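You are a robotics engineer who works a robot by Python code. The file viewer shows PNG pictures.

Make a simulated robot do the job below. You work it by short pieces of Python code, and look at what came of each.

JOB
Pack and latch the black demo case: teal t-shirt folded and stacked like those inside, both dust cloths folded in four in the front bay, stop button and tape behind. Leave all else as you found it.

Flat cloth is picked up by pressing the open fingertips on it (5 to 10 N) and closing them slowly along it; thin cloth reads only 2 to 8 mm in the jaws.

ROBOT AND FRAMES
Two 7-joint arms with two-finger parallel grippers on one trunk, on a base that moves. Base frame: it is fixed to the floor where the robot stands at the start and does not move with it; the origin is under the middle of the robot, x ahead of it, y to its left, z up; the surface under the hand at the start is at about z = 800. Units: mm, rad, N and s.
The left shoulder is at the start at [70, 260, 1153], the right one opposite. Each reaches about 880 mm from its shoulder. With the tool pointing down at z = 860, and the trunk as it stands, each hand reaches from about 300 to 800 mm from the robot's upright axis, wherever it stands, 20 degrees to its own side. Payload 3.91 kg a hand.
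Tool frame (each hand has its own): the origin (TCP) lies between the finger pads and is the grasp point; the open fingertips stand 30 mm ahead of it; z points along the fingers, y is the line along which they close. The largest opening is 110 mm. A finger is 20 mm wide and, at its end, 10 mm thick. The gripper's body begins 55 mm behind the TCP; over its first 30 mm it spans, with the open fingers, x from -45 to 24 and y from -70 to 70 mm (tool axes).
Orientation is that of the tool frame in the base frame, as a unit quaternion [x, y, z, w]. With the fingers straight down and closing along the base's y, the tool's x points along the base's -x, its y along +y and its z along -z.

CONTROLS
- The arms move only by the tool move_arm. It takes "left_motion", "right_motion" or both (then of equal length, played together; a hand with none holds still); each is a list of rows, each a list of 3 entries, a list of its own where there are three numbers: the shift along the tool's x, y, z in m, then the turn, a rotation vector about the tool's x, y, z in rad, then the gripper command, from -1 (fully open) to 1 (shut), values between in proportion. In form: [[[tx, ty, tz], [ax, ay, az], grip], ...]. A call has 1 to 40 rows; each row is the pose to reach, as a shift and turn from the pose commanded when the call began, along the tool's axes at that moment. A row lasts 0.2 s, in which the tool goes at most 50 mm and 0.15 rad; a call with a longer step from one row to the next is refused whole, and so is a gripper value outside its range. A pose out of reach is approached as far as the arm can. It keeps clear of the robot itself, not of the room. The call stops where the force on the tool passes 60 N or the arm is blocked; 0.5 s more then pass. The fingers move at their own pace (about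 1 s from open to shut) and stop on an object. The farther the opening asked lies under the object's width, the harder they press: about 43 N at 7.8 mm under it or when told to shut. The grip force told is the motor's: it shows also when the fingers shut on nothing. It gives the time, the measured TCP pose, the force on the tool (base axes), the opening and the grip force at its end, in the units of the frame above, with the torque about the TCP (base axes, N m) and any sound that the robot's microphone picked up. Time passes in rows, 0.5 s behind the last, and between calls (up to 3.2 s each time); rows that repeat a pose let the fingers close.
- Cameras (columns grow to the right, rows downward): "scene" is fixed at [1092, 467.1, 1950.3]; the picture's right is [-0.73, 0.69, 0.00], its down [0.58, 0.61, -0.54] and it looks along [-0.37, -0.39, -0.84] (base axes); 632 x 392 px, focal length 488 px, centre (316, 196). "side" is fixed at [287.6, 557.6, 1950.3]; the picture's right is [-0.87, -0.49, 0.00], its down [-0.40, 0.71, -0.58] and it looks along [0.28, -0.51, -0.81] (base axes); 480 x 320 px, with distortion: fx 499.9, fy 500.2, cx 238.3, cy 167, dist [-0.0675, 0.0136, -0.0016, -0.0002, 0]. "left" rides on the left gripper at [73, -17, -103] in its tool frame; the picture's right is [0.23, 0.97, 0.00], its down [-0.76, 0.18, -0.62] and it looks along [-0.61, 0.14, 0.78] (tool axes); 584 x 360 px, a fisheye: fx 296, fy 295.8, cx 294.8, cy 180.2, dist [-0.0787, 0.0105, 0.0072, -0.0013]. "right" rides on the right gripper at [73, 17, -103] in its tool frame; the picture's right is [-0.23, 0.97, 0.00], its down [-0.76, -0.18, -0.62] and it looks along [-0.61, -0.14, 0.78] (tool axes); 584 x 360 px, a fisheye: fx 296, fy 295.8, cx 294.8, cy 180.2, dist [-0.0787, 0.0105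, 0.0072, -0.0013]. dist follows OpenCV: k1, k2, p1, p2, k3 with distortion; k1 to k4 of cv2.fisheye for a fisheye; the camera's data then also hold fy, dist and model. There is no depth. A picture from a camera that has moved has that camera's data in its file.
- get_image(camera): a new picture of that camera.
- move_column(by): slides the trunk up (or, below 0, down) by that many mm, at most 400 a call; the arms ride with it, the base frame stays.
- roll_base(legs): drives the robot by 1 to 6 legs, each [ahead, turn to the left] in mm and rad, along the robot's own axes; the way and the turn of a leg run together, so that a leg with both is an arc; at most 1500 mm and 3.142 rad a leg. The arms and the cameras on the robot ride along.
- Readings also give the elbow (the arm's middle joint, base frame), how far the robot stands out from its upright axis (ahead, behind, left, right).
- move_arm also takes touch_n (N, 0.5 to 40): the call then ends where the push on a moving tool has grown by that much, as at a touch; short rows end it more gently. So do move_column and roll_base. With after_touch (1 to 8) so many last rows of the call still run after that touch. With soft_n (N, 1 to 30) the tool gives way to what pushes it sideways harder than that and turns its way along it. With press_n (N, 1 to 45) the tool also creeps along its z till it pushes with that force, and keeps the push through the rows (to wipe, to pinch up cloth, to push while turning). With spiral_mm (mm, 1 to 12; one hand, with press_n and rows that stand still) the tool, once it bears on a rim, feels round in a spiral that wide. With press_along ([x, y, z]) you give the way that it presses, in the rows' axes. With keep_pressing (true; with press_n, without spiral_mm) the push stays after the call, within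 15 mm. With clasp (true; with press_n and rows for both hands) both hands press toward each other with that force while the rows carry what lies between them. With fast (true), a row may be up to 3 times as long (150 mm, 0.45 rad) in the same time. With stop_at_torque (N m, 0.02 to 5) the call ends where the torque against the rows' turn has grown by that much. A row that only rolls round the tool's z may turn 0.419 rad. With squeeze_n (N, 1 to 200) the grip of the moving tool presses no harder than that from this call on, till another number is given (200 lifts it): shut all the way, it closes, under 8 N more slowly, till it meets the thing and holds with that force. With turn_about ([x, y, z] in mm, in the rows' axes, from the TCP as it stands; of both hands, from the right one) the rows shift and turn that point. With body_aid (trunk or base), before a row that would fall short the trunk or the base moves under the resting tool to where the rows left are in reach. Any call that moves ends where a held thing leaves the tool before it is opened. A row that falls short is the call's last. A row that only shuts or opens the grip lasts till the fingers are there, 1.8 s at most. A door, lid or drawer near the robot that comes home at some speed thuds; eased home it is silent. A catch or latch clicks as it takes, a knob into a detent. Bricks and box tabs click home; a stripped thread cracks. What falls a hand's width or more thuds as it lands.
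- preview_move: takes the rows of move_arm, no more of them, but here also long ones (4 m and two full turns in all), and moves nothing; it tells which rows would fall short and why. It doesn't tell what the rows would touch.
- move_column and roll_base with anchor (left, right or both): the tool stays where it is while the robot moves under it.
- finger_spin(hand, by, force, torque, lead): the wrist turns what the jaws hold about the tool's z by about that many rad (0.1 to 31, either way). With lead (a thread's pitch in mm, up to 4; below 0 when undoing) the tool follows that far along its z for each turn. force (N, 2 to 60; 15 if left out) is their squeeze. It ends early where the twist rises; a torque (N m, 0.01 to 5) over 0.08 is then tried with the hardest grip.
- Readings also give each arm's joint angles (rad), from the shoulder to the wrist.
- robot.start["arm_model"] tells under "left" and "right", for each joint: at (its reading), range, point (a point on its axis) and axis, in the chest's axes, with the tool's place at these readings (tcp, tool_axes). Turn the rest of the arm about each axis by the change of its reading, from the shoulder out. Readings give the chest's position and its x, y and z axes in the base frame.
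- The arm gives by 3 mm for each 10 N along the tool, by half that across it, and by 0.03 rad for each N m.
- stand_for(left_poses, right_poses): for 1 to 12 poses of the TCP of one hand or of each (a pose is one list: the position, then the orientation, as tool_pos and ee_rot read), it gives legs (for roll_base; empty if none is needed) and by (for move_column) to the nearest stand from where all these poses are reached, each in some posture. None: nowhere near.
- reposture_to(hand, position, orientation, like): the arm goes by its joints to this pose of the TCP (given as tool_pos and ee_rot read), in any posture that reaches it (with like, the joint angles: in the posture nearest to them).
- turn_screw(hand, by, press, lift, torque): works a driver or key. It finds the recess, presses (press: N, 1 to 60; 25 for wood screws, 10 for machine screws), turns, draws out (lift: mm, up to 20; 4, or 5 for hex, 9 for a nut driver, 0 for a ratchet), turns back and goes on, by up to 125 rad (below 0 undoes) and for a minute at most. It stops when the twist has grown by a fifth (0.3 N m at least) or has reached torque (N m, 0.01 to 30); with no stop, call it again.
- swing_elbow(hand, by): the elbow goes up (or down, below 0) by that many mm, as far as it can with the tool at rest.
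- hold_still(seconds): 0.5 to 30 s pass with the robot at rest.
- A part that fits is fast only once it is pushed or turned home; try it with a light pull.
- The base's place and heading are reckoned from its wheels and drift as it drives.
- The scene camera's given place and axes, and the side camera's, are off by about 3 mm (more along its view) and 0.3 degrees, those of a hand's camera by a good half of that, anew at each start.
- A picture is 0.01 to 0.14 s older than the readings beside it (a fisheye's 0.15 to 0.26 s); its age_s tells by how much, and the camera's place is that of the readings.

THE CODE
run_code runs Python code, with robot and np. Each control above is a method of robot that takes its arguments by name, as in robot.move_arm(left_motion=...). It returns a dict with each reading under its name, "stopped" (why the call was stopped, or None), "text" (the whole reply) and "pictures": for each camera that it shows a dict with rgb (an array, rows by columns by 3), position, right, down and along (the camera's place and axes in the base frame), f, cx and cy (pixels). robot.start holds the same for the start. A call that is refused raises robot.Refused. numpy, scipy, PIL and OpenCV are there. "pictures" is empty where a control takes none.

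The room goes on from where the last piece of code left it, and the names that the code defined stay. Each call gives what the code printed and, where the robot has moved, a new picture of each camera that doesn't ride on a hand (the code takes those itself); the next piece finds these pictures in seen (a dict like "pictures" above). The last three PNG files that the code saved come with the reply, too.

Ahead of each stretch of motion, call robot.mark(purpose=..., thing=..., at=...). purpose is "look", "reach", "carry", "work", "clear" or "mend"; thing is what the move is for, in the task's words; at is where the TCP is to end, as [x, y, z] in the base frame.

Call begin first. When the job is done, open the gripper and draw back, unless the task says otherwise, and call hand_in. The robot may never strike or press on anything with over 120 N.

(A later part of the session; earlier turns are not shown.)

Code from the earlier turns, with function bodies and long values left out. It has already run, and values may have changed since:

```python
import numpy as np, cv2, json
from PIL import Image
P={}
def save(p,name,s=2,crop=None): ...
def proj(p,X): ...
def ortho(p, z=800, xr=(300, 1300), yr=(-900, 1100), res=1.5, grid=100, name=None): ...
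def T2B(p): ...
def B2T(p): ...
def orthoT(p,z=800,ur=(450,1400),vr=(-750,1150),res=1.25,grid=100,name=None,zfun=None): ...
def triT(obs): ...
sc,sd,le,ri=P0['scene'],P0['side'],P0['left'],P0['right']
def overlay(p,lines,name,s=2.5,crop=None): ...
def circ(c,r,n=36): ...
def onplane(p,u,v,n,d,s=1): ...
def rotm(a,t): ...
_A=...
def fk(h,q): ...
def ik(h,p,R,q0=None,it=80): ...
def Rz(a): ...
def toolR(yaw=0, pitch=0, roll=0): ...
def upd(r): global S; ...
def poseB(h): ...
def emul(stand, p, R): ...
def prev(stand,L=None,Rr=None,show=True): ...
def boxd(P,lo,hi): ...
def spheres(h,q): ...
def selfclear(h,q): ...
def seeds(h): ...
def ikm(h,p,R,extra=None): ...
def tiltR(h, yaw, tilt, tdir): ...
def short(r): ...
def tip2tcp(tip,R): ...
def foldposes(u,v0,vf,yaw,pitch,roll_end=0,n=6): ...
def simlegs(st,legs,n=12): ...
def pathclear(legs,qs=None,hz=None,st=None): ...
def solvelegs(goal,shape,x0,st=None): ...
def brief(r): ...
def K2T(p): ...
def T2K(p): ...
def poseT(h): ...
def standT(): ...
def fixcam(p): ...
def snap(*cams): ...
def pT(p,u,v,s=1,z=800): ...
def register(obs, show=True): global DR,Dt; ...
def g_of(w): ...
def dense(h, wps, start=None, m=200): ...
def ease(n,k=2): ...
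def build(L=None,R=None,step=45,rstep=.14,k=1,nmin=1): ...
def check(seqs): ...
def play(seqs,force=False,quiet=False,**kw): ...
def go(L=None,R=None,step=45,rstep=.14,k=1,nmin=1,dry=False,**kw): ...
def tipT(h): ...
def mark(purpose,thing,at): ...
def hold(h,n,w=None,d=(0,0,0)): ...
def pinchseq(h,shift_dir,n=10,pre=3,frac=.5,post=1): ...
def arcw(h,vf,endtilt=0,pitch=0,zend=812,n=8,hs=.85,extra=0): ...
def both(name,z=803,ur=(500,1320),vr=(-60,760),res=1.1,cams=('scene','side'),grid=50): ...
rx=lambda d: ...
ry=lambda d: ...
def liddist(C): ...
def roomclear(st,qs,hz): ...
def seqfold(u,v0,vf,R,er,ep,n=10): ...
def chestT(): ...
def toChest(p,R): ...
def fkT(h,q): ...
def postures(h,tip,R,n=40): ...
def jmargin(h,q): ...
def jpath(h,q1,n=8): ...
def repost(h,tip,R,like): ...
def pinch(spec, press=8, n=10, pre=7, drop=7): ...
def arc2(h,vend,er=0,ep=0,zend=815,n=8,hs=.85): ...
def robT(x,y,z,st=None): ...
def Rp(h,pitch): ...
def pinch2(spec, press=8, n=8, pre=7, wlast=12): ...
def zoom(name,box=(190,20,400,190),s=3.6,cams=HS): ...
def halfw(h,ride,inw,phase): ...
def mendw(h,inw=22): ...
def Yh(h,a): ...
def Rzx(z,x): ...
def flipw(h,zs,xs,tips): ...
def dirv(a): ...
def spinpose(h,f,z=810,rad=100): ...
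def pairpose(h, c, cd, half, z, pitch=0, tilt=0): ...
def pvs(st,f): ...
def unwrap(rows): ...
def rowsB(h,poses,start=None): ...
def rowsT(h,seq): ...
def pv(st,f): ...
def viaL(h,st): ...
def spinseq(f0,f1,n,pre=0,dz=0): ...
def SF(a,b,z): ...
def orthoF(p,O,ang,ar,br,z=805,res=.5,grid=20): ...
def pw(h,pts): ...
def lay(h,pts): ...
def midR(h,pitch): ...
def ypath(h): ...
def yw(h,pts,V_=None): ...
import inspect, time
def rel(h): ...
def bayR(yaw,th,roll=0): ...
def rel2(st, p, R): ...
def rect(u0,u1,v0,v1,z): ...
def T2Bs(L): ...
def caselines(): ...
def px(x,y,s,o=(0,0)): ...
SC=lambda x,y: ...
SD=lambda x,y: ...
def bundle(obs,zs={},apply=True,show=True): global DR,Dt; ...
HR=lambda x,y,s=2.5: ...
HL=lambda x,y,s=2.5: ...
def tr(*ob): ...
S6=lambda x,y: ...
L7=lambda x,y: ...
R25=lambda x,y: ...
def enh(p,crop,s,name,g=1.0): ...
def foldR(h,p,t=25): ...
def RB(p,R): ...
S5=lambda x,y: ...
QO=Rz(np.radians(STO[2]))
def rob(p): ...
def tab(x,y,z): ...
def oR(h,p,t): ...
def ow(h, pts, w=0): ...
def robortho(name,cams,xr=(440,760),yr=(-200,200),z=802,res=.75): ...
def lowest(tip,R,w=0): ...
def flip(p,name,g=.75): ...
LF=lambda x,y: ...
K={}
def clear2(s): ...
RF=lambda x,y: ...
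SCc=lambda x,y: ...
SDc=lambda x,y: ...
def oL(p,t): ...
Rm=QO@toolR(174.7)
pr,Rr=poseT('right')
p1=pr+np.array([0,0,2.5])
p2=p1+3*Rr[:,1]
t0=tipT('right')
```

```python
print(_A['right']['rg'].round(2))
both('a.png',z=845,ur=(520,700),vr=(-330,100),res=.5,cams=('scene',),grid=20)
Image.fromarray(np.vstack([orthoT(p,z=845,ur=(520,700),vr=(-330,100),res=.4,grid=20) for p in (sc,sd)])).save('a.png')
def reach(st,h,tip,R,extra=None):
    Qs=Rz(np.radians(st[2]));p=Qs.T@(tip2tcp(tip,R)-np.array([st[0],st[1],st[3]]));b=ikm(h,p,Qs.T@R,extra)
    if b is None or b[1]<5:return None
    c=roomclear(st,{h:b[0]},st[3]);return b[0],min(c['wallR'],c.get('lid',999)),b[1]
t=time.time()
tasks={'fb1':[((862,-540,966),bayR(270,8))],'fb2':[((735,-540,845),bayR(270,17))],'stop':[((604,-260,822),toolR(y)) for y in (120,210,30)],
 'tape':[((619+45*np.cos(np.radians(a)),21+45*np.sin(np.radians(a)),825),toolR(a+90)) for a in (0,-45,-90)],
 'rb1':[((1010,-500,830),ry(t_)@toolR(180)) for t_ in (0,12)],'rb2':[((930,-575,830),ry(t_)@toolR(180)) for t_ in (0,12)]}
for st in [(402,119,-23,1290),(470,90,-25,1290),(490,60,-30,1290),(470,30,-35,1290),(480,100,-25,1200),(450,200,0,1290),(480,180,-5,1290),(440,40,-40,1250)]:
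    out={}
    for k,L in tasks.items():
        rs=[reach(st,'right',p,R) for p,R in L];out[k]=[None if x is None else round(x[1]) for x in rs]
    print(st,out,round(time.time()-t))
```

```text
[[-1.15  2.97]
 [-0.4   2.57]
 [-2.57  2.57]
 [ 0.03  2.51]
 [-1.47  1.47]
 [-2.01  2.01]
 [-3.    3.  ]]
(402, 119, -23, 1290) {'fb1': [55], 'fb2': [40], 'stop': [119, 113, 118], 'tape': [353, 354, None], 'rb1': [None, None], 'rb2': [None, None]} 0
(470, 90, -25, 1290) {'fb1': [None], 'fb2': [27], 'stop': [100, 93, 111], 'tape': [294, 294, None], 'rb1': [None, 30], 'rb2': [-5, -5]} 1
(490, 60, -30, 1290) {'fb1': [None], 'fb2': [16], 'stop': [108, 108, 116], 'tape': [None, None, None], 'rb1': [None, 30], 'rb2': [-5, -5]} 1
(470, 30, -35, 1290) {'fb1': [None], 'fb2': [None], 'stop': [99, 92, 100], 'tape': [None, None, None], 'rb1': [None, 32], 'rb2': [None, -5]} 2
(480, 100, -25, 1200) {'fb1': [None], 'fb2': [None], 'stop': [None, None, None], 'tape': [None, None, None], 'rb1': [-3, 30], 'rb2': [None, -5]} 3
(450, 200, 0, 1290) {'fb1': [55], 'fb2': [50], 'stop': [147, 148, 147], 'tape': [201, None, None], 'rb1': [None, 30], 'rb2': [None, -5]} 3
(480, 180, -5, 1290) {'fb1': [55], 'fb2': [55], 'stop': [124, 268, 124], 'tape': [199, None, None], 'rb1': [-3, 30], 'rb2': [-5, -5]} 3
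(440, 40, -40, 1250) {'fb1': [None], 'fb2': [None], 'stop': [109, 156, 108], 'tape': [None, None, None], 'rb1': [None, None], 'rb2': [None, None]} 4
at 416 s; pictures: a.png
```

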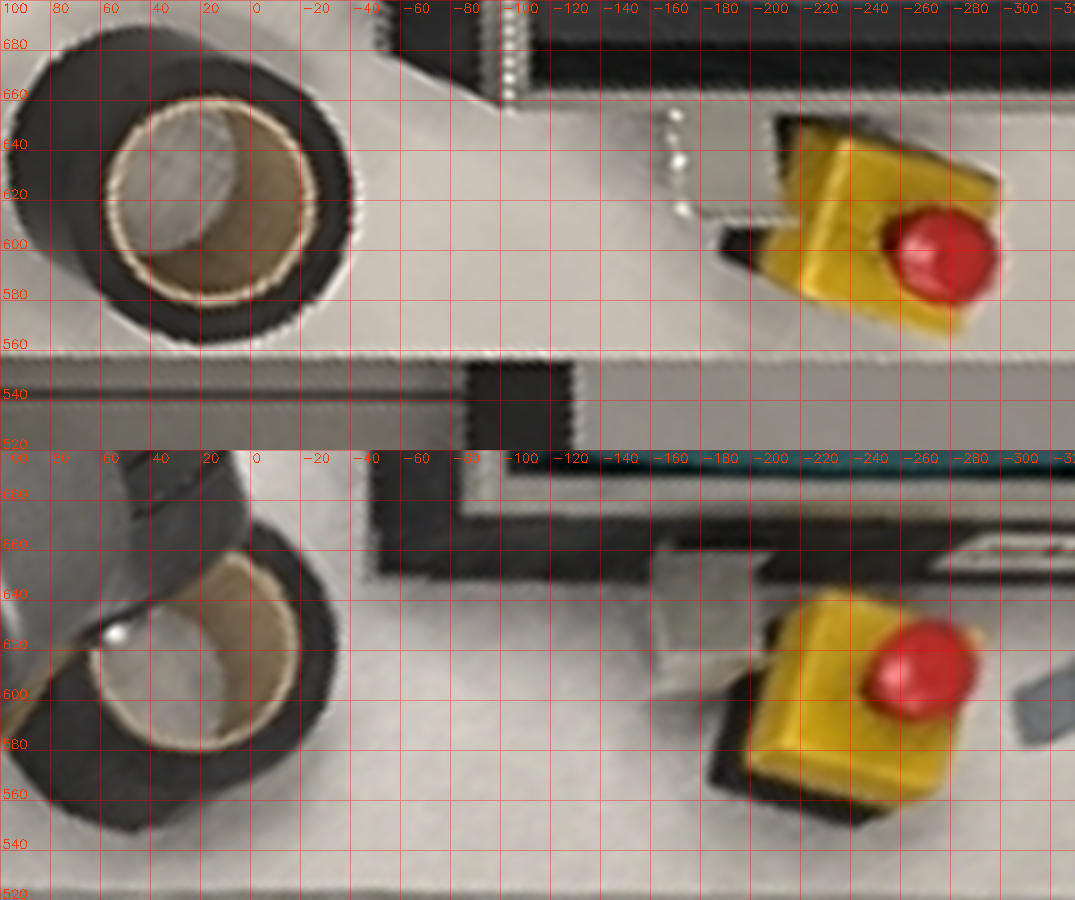

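```python
def seqR(y_fb=270):
    return [('carry',(830,-330,1050),toolR(235)),('fb0',(900,-540,990),bayR(y_fb,8)),('fb1',(850,-540,930),bayR(y_fb,12)),('fb2',(735,-540,845),bayR(y_fb,17)),('up',(740,-500,980),toolR(240)),
    ('stopA',(604,-260,950),toolR(165)),('stop',(604,-260,822),toolR(165)),('stopU',(620,-270,990),toolR(165)),('rbA',(922,-497,990),toolR(180)),('rb',(922,-497,830),toolR(180)),('rbU',(900,-470,980),toolR(170)),
    ('tapeA',(666,21,930),toolR(90)),('tape',(666,21,825),toolR(90)),('tapeU',(690,-20,980),toolR(100)),('mid',(850,-300,990),toolR(185)),('tbA',(985,-555,960),toolR(262)),('tb',(985,-555,832),toolR(262))]
for st in [(480,170,-5,0),(485,140,-12,0),(480,110,-20,0),(470,90,-25,0),(490,190,0,0),(485,140,-12,40)]:
    sq=seqR()
    try:
        rr=prev(st,None,[(tip2tcp(p,R),R) for _,p,R in sq],show=False);print(st,rr['text'][:900])
    except robot.Refused as e:
        for a,b in ((0,11),(10,17)):
            rr=prev(st,None,[(tip2tcp(p,R),R) for _,p,R in sq[a:b]],show=False);print(st,a,short(rr)[:700])
print([ (i+1,n) for i,(n,_,_) in enumerate(sq)])
```

```text
(480, 170, -5, 0) right hand would fall short: row 2, 3, 4, 5, 6, 7, 8, 9, 10, 11, 12, 13, 14, 15, 16, 17 (row 2: joint 3, 7 at its end (1 is at the shoulder); short by 22.0 mm and 0.07 rad; another posture of the arm reaches the last pose; with body_aid the robot looks for a place from which the rows are in reach)
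(485, 140, -12, 0) right hand would fall short: row 4, 5, 6, 7, 8, 9, 12, 13, 14, 15, 16, 17 (row 4: joint 3, 7 at its end (1 is at the shoulder); short by 110.0 mm and 0.087 rad; another posture of the arm reaches the last pose; with body_aid the robot looks for a place from which the rows are in reach)
(480, 110, -20, 0) right hand would fall short: row 4, 6, 7, 8, 9, 16, 17 (row 4: joint 3, 7 at its end (1 is at the shoulder); short by 10.0 mm and 0.017 rad; the last pose is in reach with the trunk moved by -50.0 mm; with body_aid the robot looks for a place from which the rows are in reach)
(470, 90, -25, 0) right hand would fall short: row 6, 7, 8, 9, 16, 17 (row 6: joint 3, 4 at its end (1 is at the shoulder); short by 73.0 mm and 0.349 rad; the last pose is in reach with the trunk moved by -100.0 mm; with body_aid the robot looks for a place from which the rows are in reach)
(490, 190, 0, 0) 0 right hand would fall short: row 1, 2, 3, 4, 5, 6, 7, 8, 9 (row 1: joint 3, 5 at its end (1 is at the shoulder); short by 20.0 mm and 0.035 rad
(490, 190, 0, 0) 10 right hand would fall short: row 2, 3, 4, 5, 6, 7 (row 2: joint 3, 4 at its end (1 is at the shoulder); short by 267.0 mm and 0.681 rad
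(485, 140, -12, 40) right hand would fall short: row 4, 5, 6, 7, 8, 9, 12, 14, 15, 16, 17 (row 4: joint 3, 7 at its end (1 is at the shoulder); short by 98.0 mm and 0.07 rad; the last pose is in reach with the trunk moved by -50.0 mm; with body_aid the robot looks for a place from which the rows are in reach)
[(1, 'carry'), (2, 'fb0'), (3, 'fb1'), (4, 'fb2'), (5, 'up'), (6, 'stopA'), (7, 'stop'), (8, 'stopU'), (9, 'rbA'), (10, 'rb'), (11, 'rbU'), (12, 'tapeA'), (13, 'tape'), (14, 'tapeU'), (15, 'mid'), (16, 'tbA'), (17, 'tb')]
at 416 s; pictures: scene, side
```

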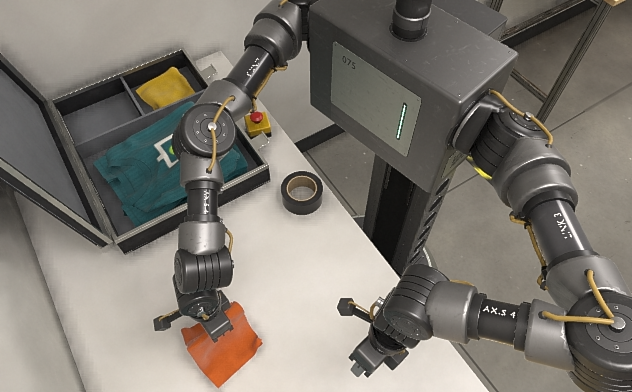

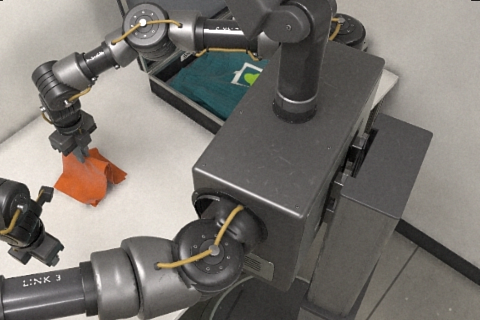

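```python
t0=rob(tipT('right'))
Rw=[(tab(t0[0],t0[1],975),Rm,0,130),(tab(590,-50,1030),QO@toolR(195),0,120),(tab(525,-270,1065),QO@toolR(262),0,330)]
s=build(None,Rw,step=30,rstep=.1,k=2);print(check(s),clear2(s))
mark('carry','orange dust cloth',(738,-540,875))
r=play(s)
snap('scene','side','right')
save(P['right'],'a.png',2)
enh(P['side'],(60,40,200,180),7,'b.png',.7)
enh(P['scene'],(110,140,250,280),7,'c.png',.7)
```

```text
every row is in reach {'arms': 180, 'lid': 100, 'wallR': 343, 'wallB': 196, 'ik': 0}
t=421.4 stopped=None
 left: T[ 775.2  506.4 1028.1] tip[780.9 505.  998.7] z[ 0.19 -0.05 -0.98] y[-0.96 -0.21 -0.18] F[-0.2 -0.2  0. ] w=45.6 g=0.0 q=[ 1.95  0.87 -2.13  2.26 -1.09 -0.13 -1.82] elb[ 625.  705. 1371.]
 right: T[ 971.8  -37.3 1096.6] tip[ 971.8  -37.5 1066.6] z[-0.   -0.01 -1.  ] y[ 1.    0.06 -0.  ] F[-0.4  0.2 -0.3] w=7.6 g=38.4 q=[ 2.09  0.55 -2.18  1.83 -1.16  0.34 -1.79] elb[ 830. -242. 1438.]
 stand [ 402.5  119.6   11.7 1287.7]
 right joints allow a turn about the tool's z of: [4.712, -1.222]
at 423 s; pictures: scene, side, a.png, b.png, c.png
```

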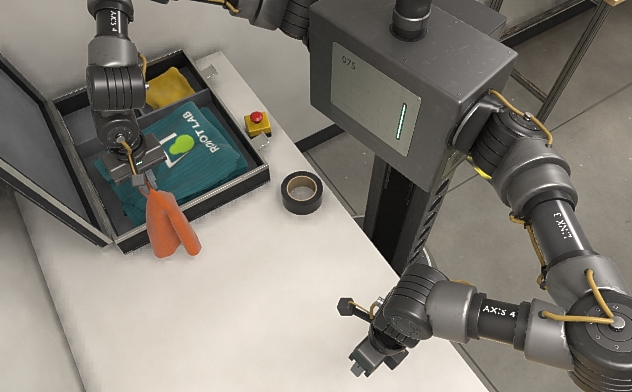

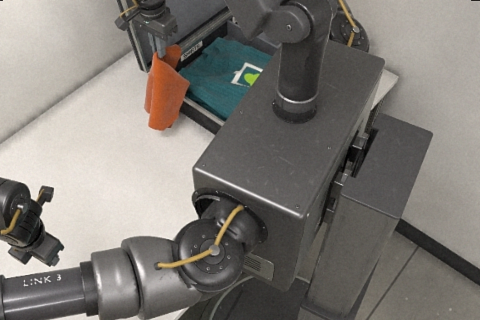

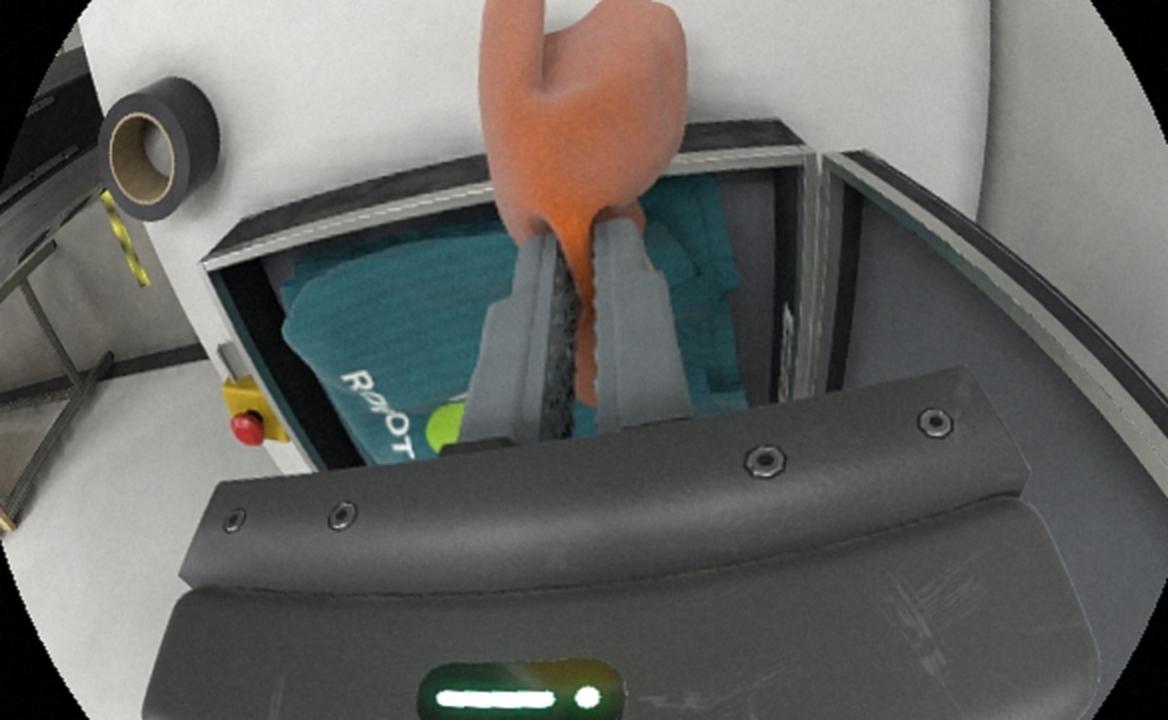

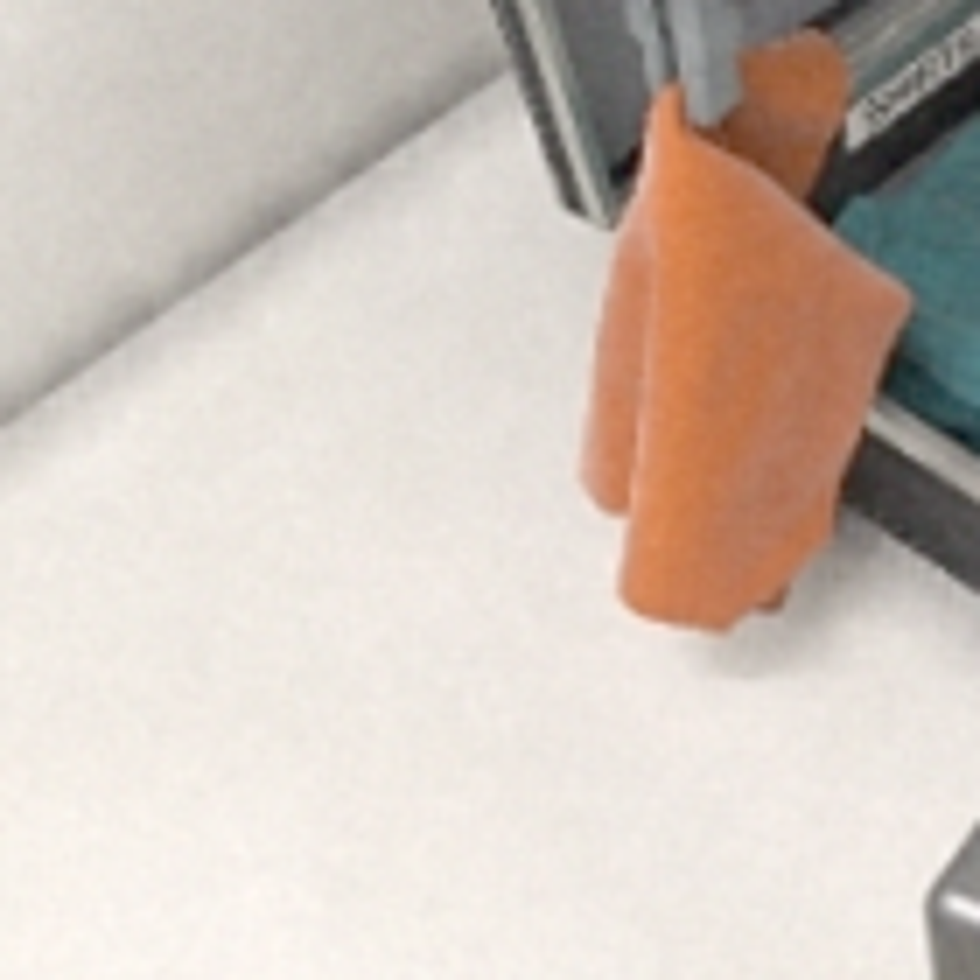

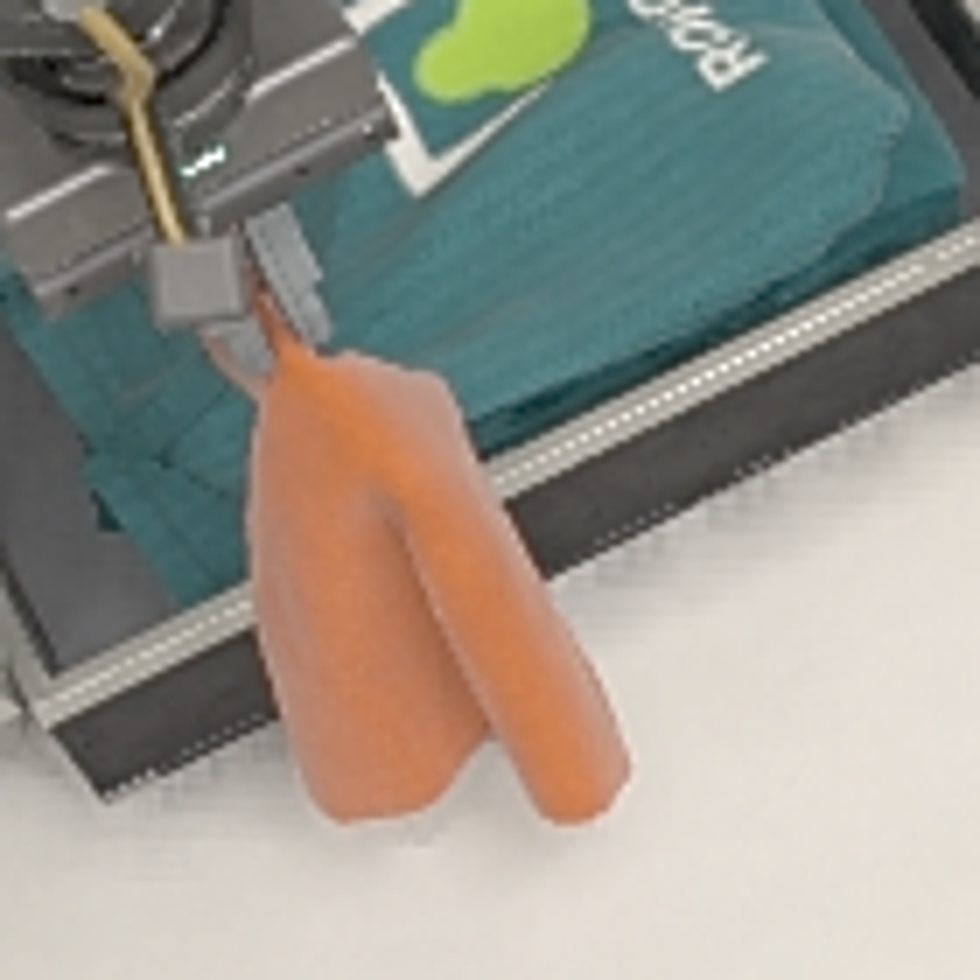

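```python
SDc=lambda x,y:(P['side'],px(x,y,7,(60,40)));SCc=lambda x,y:(P['scene'],px(x,y,7,(110,140)))
g=tipT('right');print(g)
for nm,ob in {'fl near':[SDc(660,622),SCc(575,822)],'fl far':[SDc(605,512),SCc(380,822)],'bulge':[SDc(912,300),SCc(445,380)]}.items():
    X,e=tr(*ob);print(nm,X,e,round(np.linalg.norm(X-g)))
snap('left');save(P['left'],'a.png',2)
```

```text
[ 971.80274406  -37.52814341 1066.60078057]
fl near [959.6  43.5 842.4] [1.0, 1.0] 239
fl far [1017.5   14.7  849.3] [5.2, 5.2] 228
bulge [927.6 -84.1 945.6] [2.2, 2.2] 137
at 425 s; pictures: a.png
```

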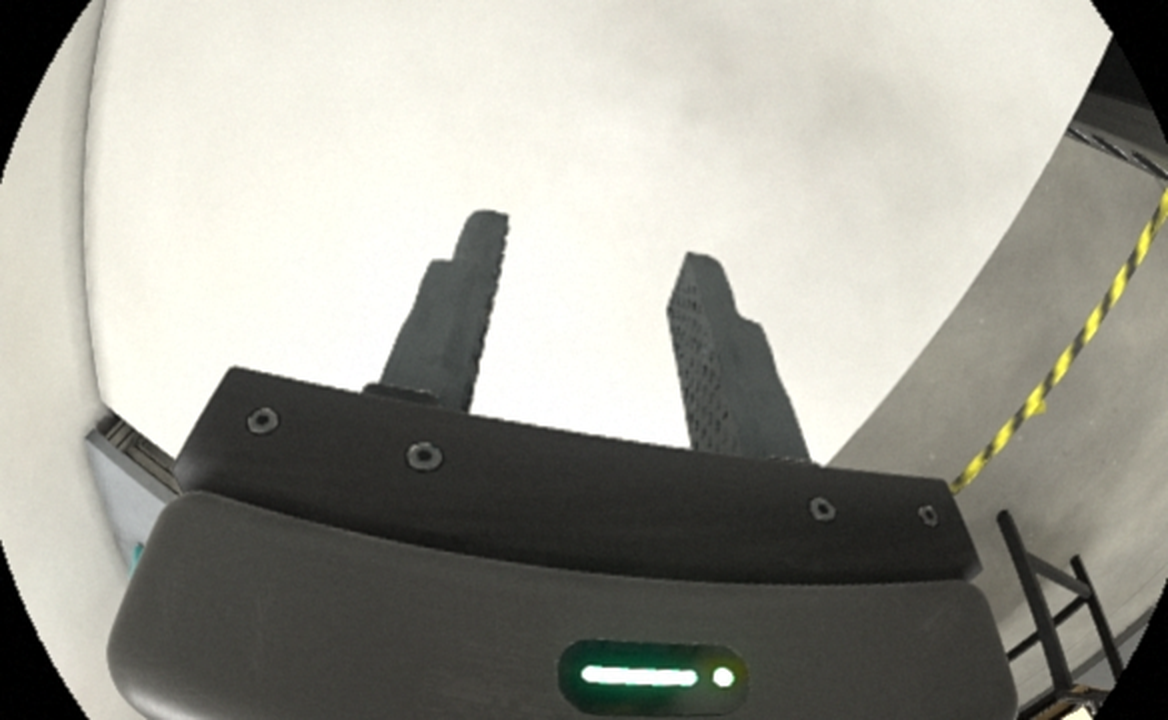

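```python
def topR(d,p): return QO@Rz(np.radians(d))@ry(p)@toolR(-180)
Lw=[(tab(490,200,1035),topR(-60,45),34),(tab(538,108,1045),topR(-44,80),28)]
Rw=[(tab(585,-150,1110),QO@toolR(215),0),(tab(635,-12,1125),QO@Rz(np.radians(-47))@ry(10)@toolR(183),0)]
s=build(Lw,Rw,step=30,rstep=.12,k=2);print(check(s),clear2(s))
mark('mend','orange dust cloth',tab(600,40,1030))
r=play(s)
snap('scene','side','left','right')
save(P['left'],'a.png',2.5)
enh(P['side'],(0,70,150,250),6,'b.png',.7)
enh(P['scene'],(120,240,290,392),6,'c.png',.7)
```

```text
every row is in reach {'arms': 157, 'lid': 101, 'wallR': 348, 'wallB': 178, 'ik': 0}
t=429.6 stopped=None
 left: T[ 882.5  350.4 1050.8] tip[ 907.5  334.7 1045.6] z[ 0.83 -0.52 -0.17] y[-0.53 -0.85  0.01] F[ 0.6 -0.9 -0.5] w=27.5 g=0.0 q=[ 1.11  0.9  -1.85  2.19  0.49 -0.46 -2.14] elb[ 601.  708. 1167.]
 right: T[1022.3  238.  1155.2] tip[1026.6  235.1 1125.6] z[ 0.14 -0.09 -0.99] y[-0.53 -0.85  0.  ] F[-0.4  0.5 -0.2] w=2.4 g=15.9 q=[ 2.01 -0.3  -2.22  0.86 -1.32  0.66  0.29] elb[ 807.   68. 1423.]
 stand [ 402.7  119.    11.7 1288.2]
 left joints allow a turn about the tool's z of: [0.873, -5.061]
 right joints allow a turn about the tool's z of: [2.793, -3.665]
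at 432 s; pictures: scene, side, a.png, b.png, c.png
```

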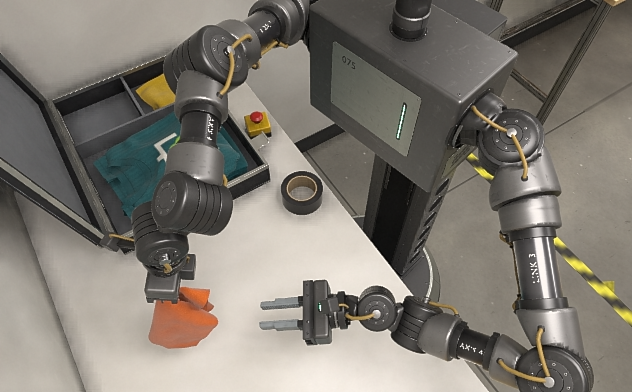

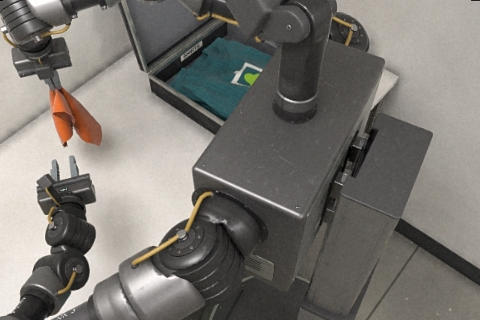

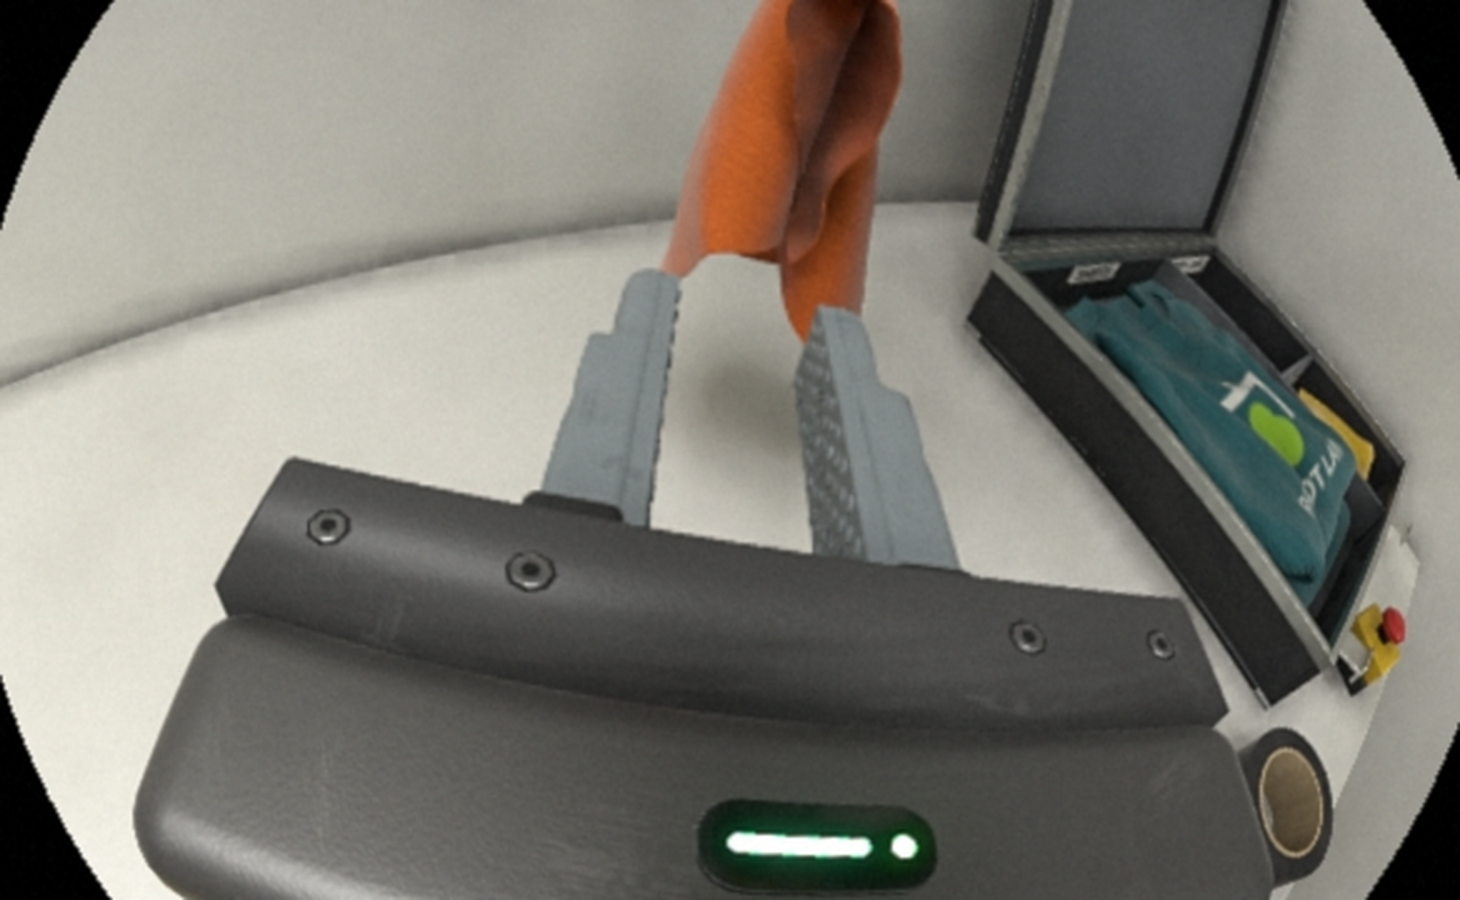

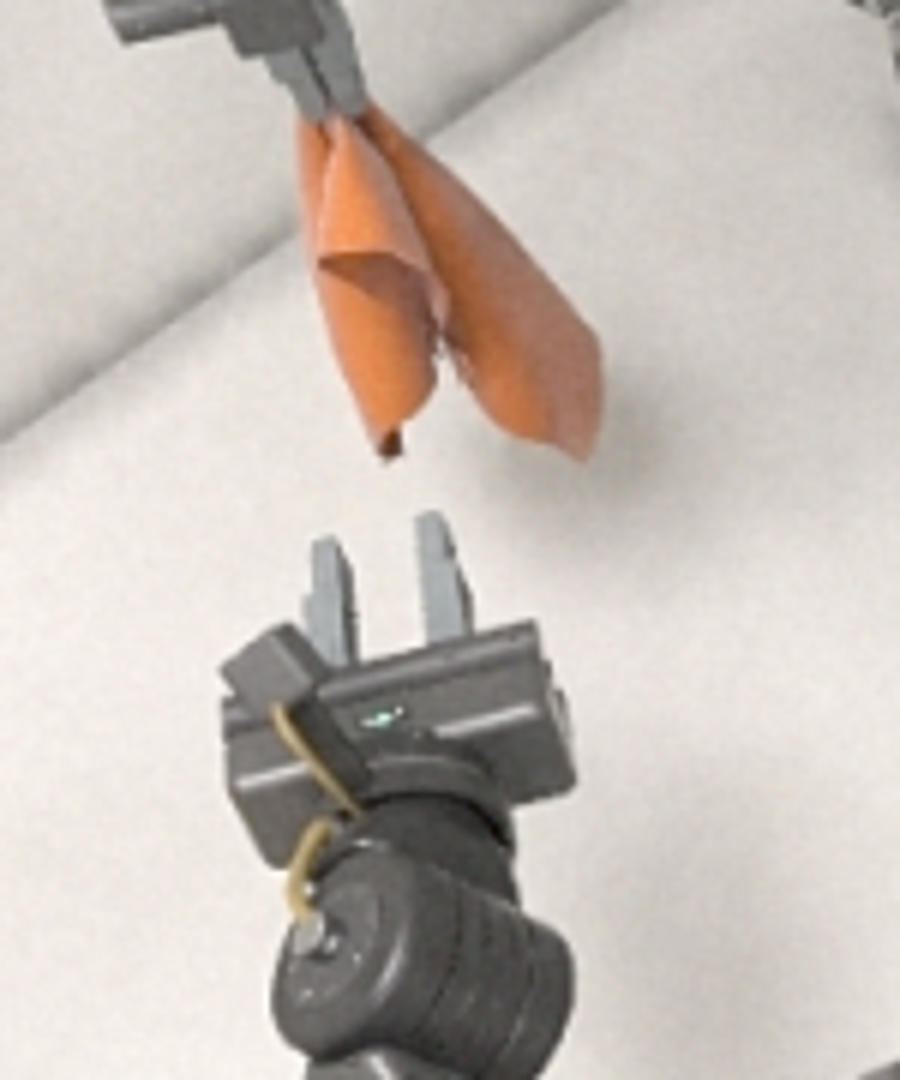

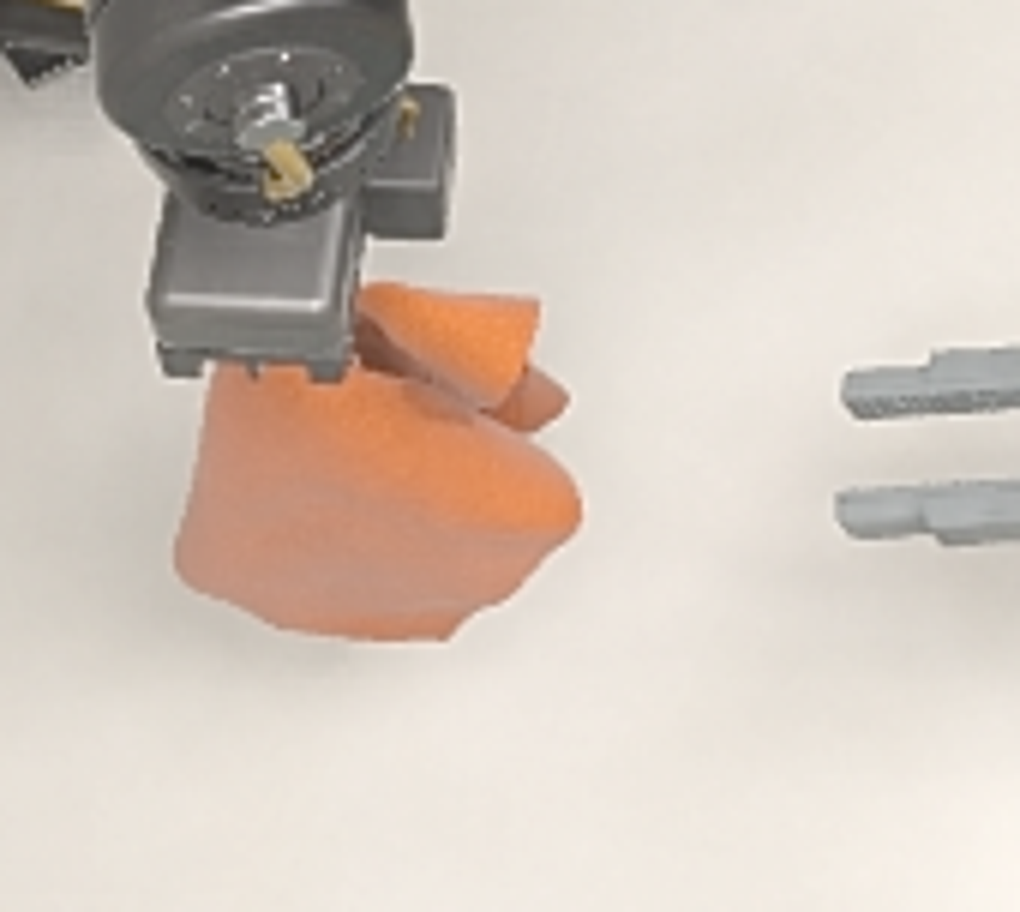

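```python
pl,Rl=poseT('left');tipl=tipT('left')
f=[tipl+s_*(27.5/2+5)*Rl[:,1] for s_ in(1,-1)]
pf=np.array([((proj(P['side'],T2B(x))-[0,70]+.5)*6-.5) for x in f]);offS=pf.mean(0)-np.array([(328,543),(431,518)]).mean(0)
pf2=np.array([((proj(P['scene'],T2B(x))-[120,240]+.5)*6-.5) for x in f]);offC=pf2.mean(0)-np.array([(843,394),(838,512)]).mean(0);print(offS,offC)
SDc=lambda x,y:(P['side'],px(x+offS[0],y+offS[1],6,(0,70)));SCc=lambda x,y:(P['scene'],px(x+offC[0],y+offC[1],6,(120,240)))
LU=lambda x,y:(P['left'],px(x,y,2.5))
g=tipT('right')
for nm,ob in {'K':[SDc(388,459),SCc(447,638)],'K2':[SDc(585,460),SCc(568,400)],'flL':[SDc(425,405),SCc(578,510)],'flLb':[LU(770,250),SCc(578,510)],'flR':[SDc(603,350),SCc(525,430)]}.items():
    X,e=tr(*ob);K[nm]=X;print(nm,rob(X).round(),e,round(np.linalg.norm(X-g)),((proj(P['left'],T2B(X))+.5)*2.5).round())
enh(P['side'],(40,85,110,160),14,'b.png',.7)
enh(P['left'],(250,0,380,150),7,'a.png',.7)
```

```text
[23.11162901 -0.39336226] [-2.94342071 -7.7061128 ]
K [660.  15. 908.] [1.1, 1.1] 220 [652. 339.]
K2 [576. -21. 917.] [1.3, 1.3] 217 [829. 413.]
flL [603.  33. 989.] [9.2, 9.2] 148 [740. 282.]
flLb [ 600.   41. 1006.] [9.9, 9.9] 136 [741. 253.]
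flR [591. -39. 937.] [23.8, 23.8] 195 [845. 349.]
at 432 s; pictures: b.png, a.png
```

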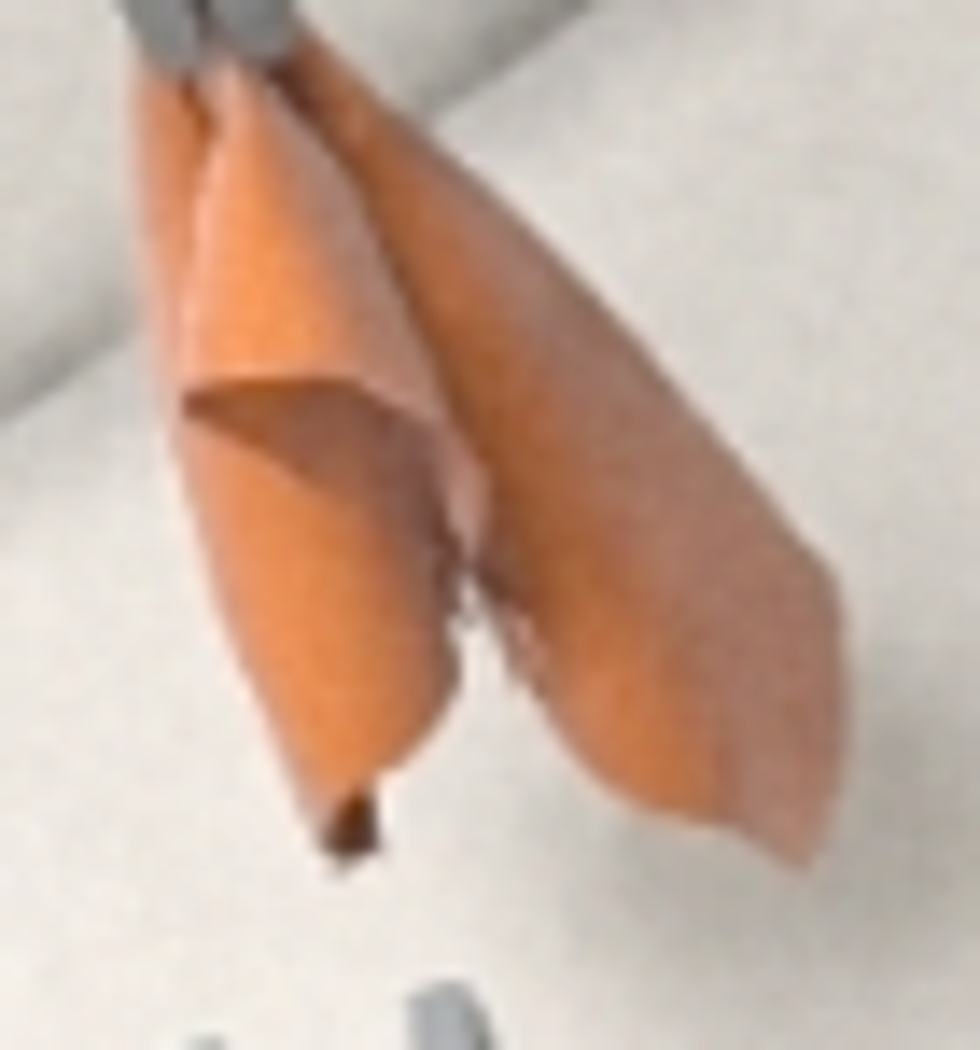

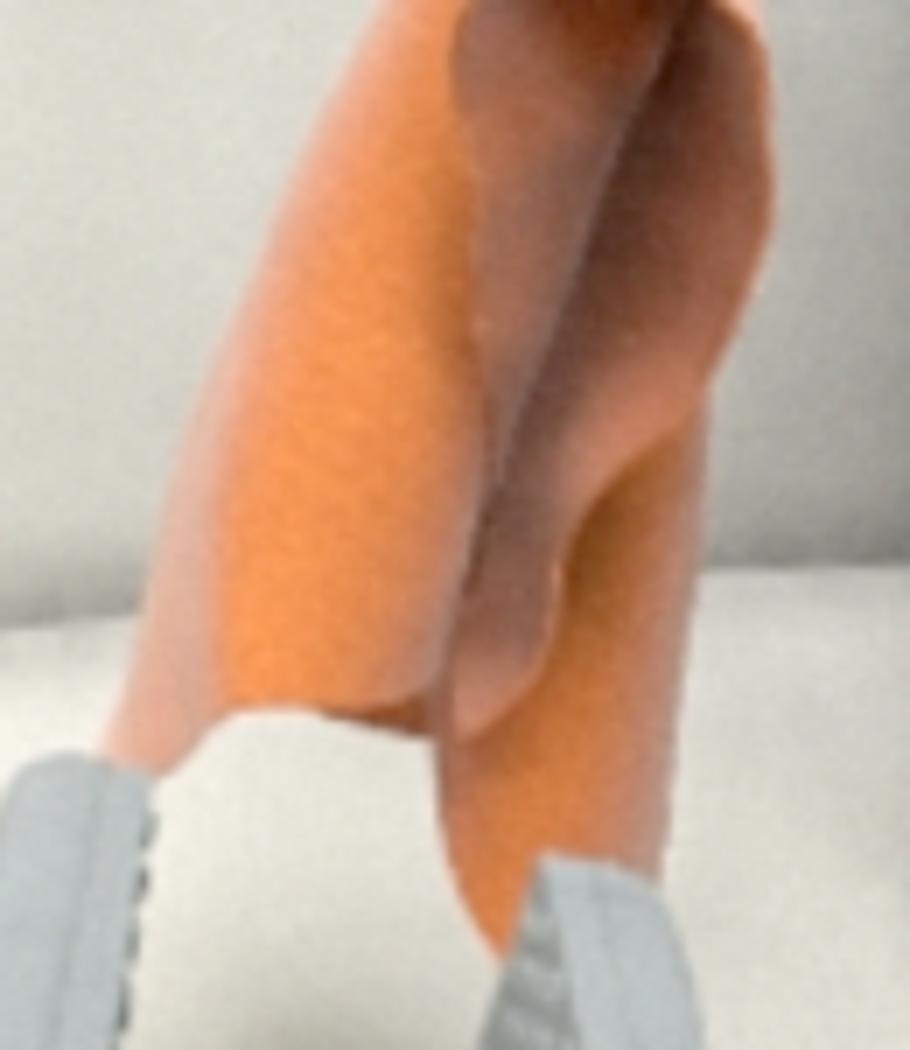

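```python
g=rob(tipT('right'));Rr=poseT('right')[1]
Rw=[(tab(g[0]-25,g[1]-25,g[2]+105),Rr,0)]
Kp=rob(K['K'])+[-25,-25,105];d=dirv(-42)
Lw=[(tab(*(Kp-75*d+[0,0,22])),topR(-42,86),34)]
s=build(Lw,Rw,step=20,k=2);print(check(s),clear2(s))
r=play(s)
snap('scene','side','left','right')
save(P['left'],'a.png',2.5)
enh(P['side'],(10,50,130,180),8,'b.png',.7)
enh(P['scene'],(130,250,260,370),8,'c.png',.7)
```

```text
every row is in reach {'arms': 157, 'lid': 249, 'wallR': 449, 'wallB': 203, 'ik': 0}
t=435.1 stopped=None
 left: T[ 935.1  291.  1037.8] tip[ 960.8  275.6 1035.7] z[ 0.86 -0.51 -0.07] y[-0.51 -0.86 -0.  ] F[ 0.5 -0.7 -0.6] w=33.5 g=0.0 q=[ 1.03  0.66 -1.78  2.    0.61 -0.46 -2.23] elb[ 652.  646. 1118.]
 right: T[1002.8  209.7 1260.2] tip[1007.1  206.8 1230.7] z[ 0.14 -0.1  -0.98] y[-0.53 -0.84  0.01] F[-0.3  0.5 -0.5] w=2.4 g=15.7 q=[ 2.28 -0.25 -2.32  1.   -1.27  0.9   0.32] elb[ 771.   44. 1505.]
 stand [ 402.7  119.3   11.7 1287.7]
 left joints allow a turn about the tool's z of: [0.873, -5.411]
 right joints allow a turn about the tool's z of: [2.793, -3.665]
at 437 s; pictures: scene, side, a.png, b.png, c.png
```

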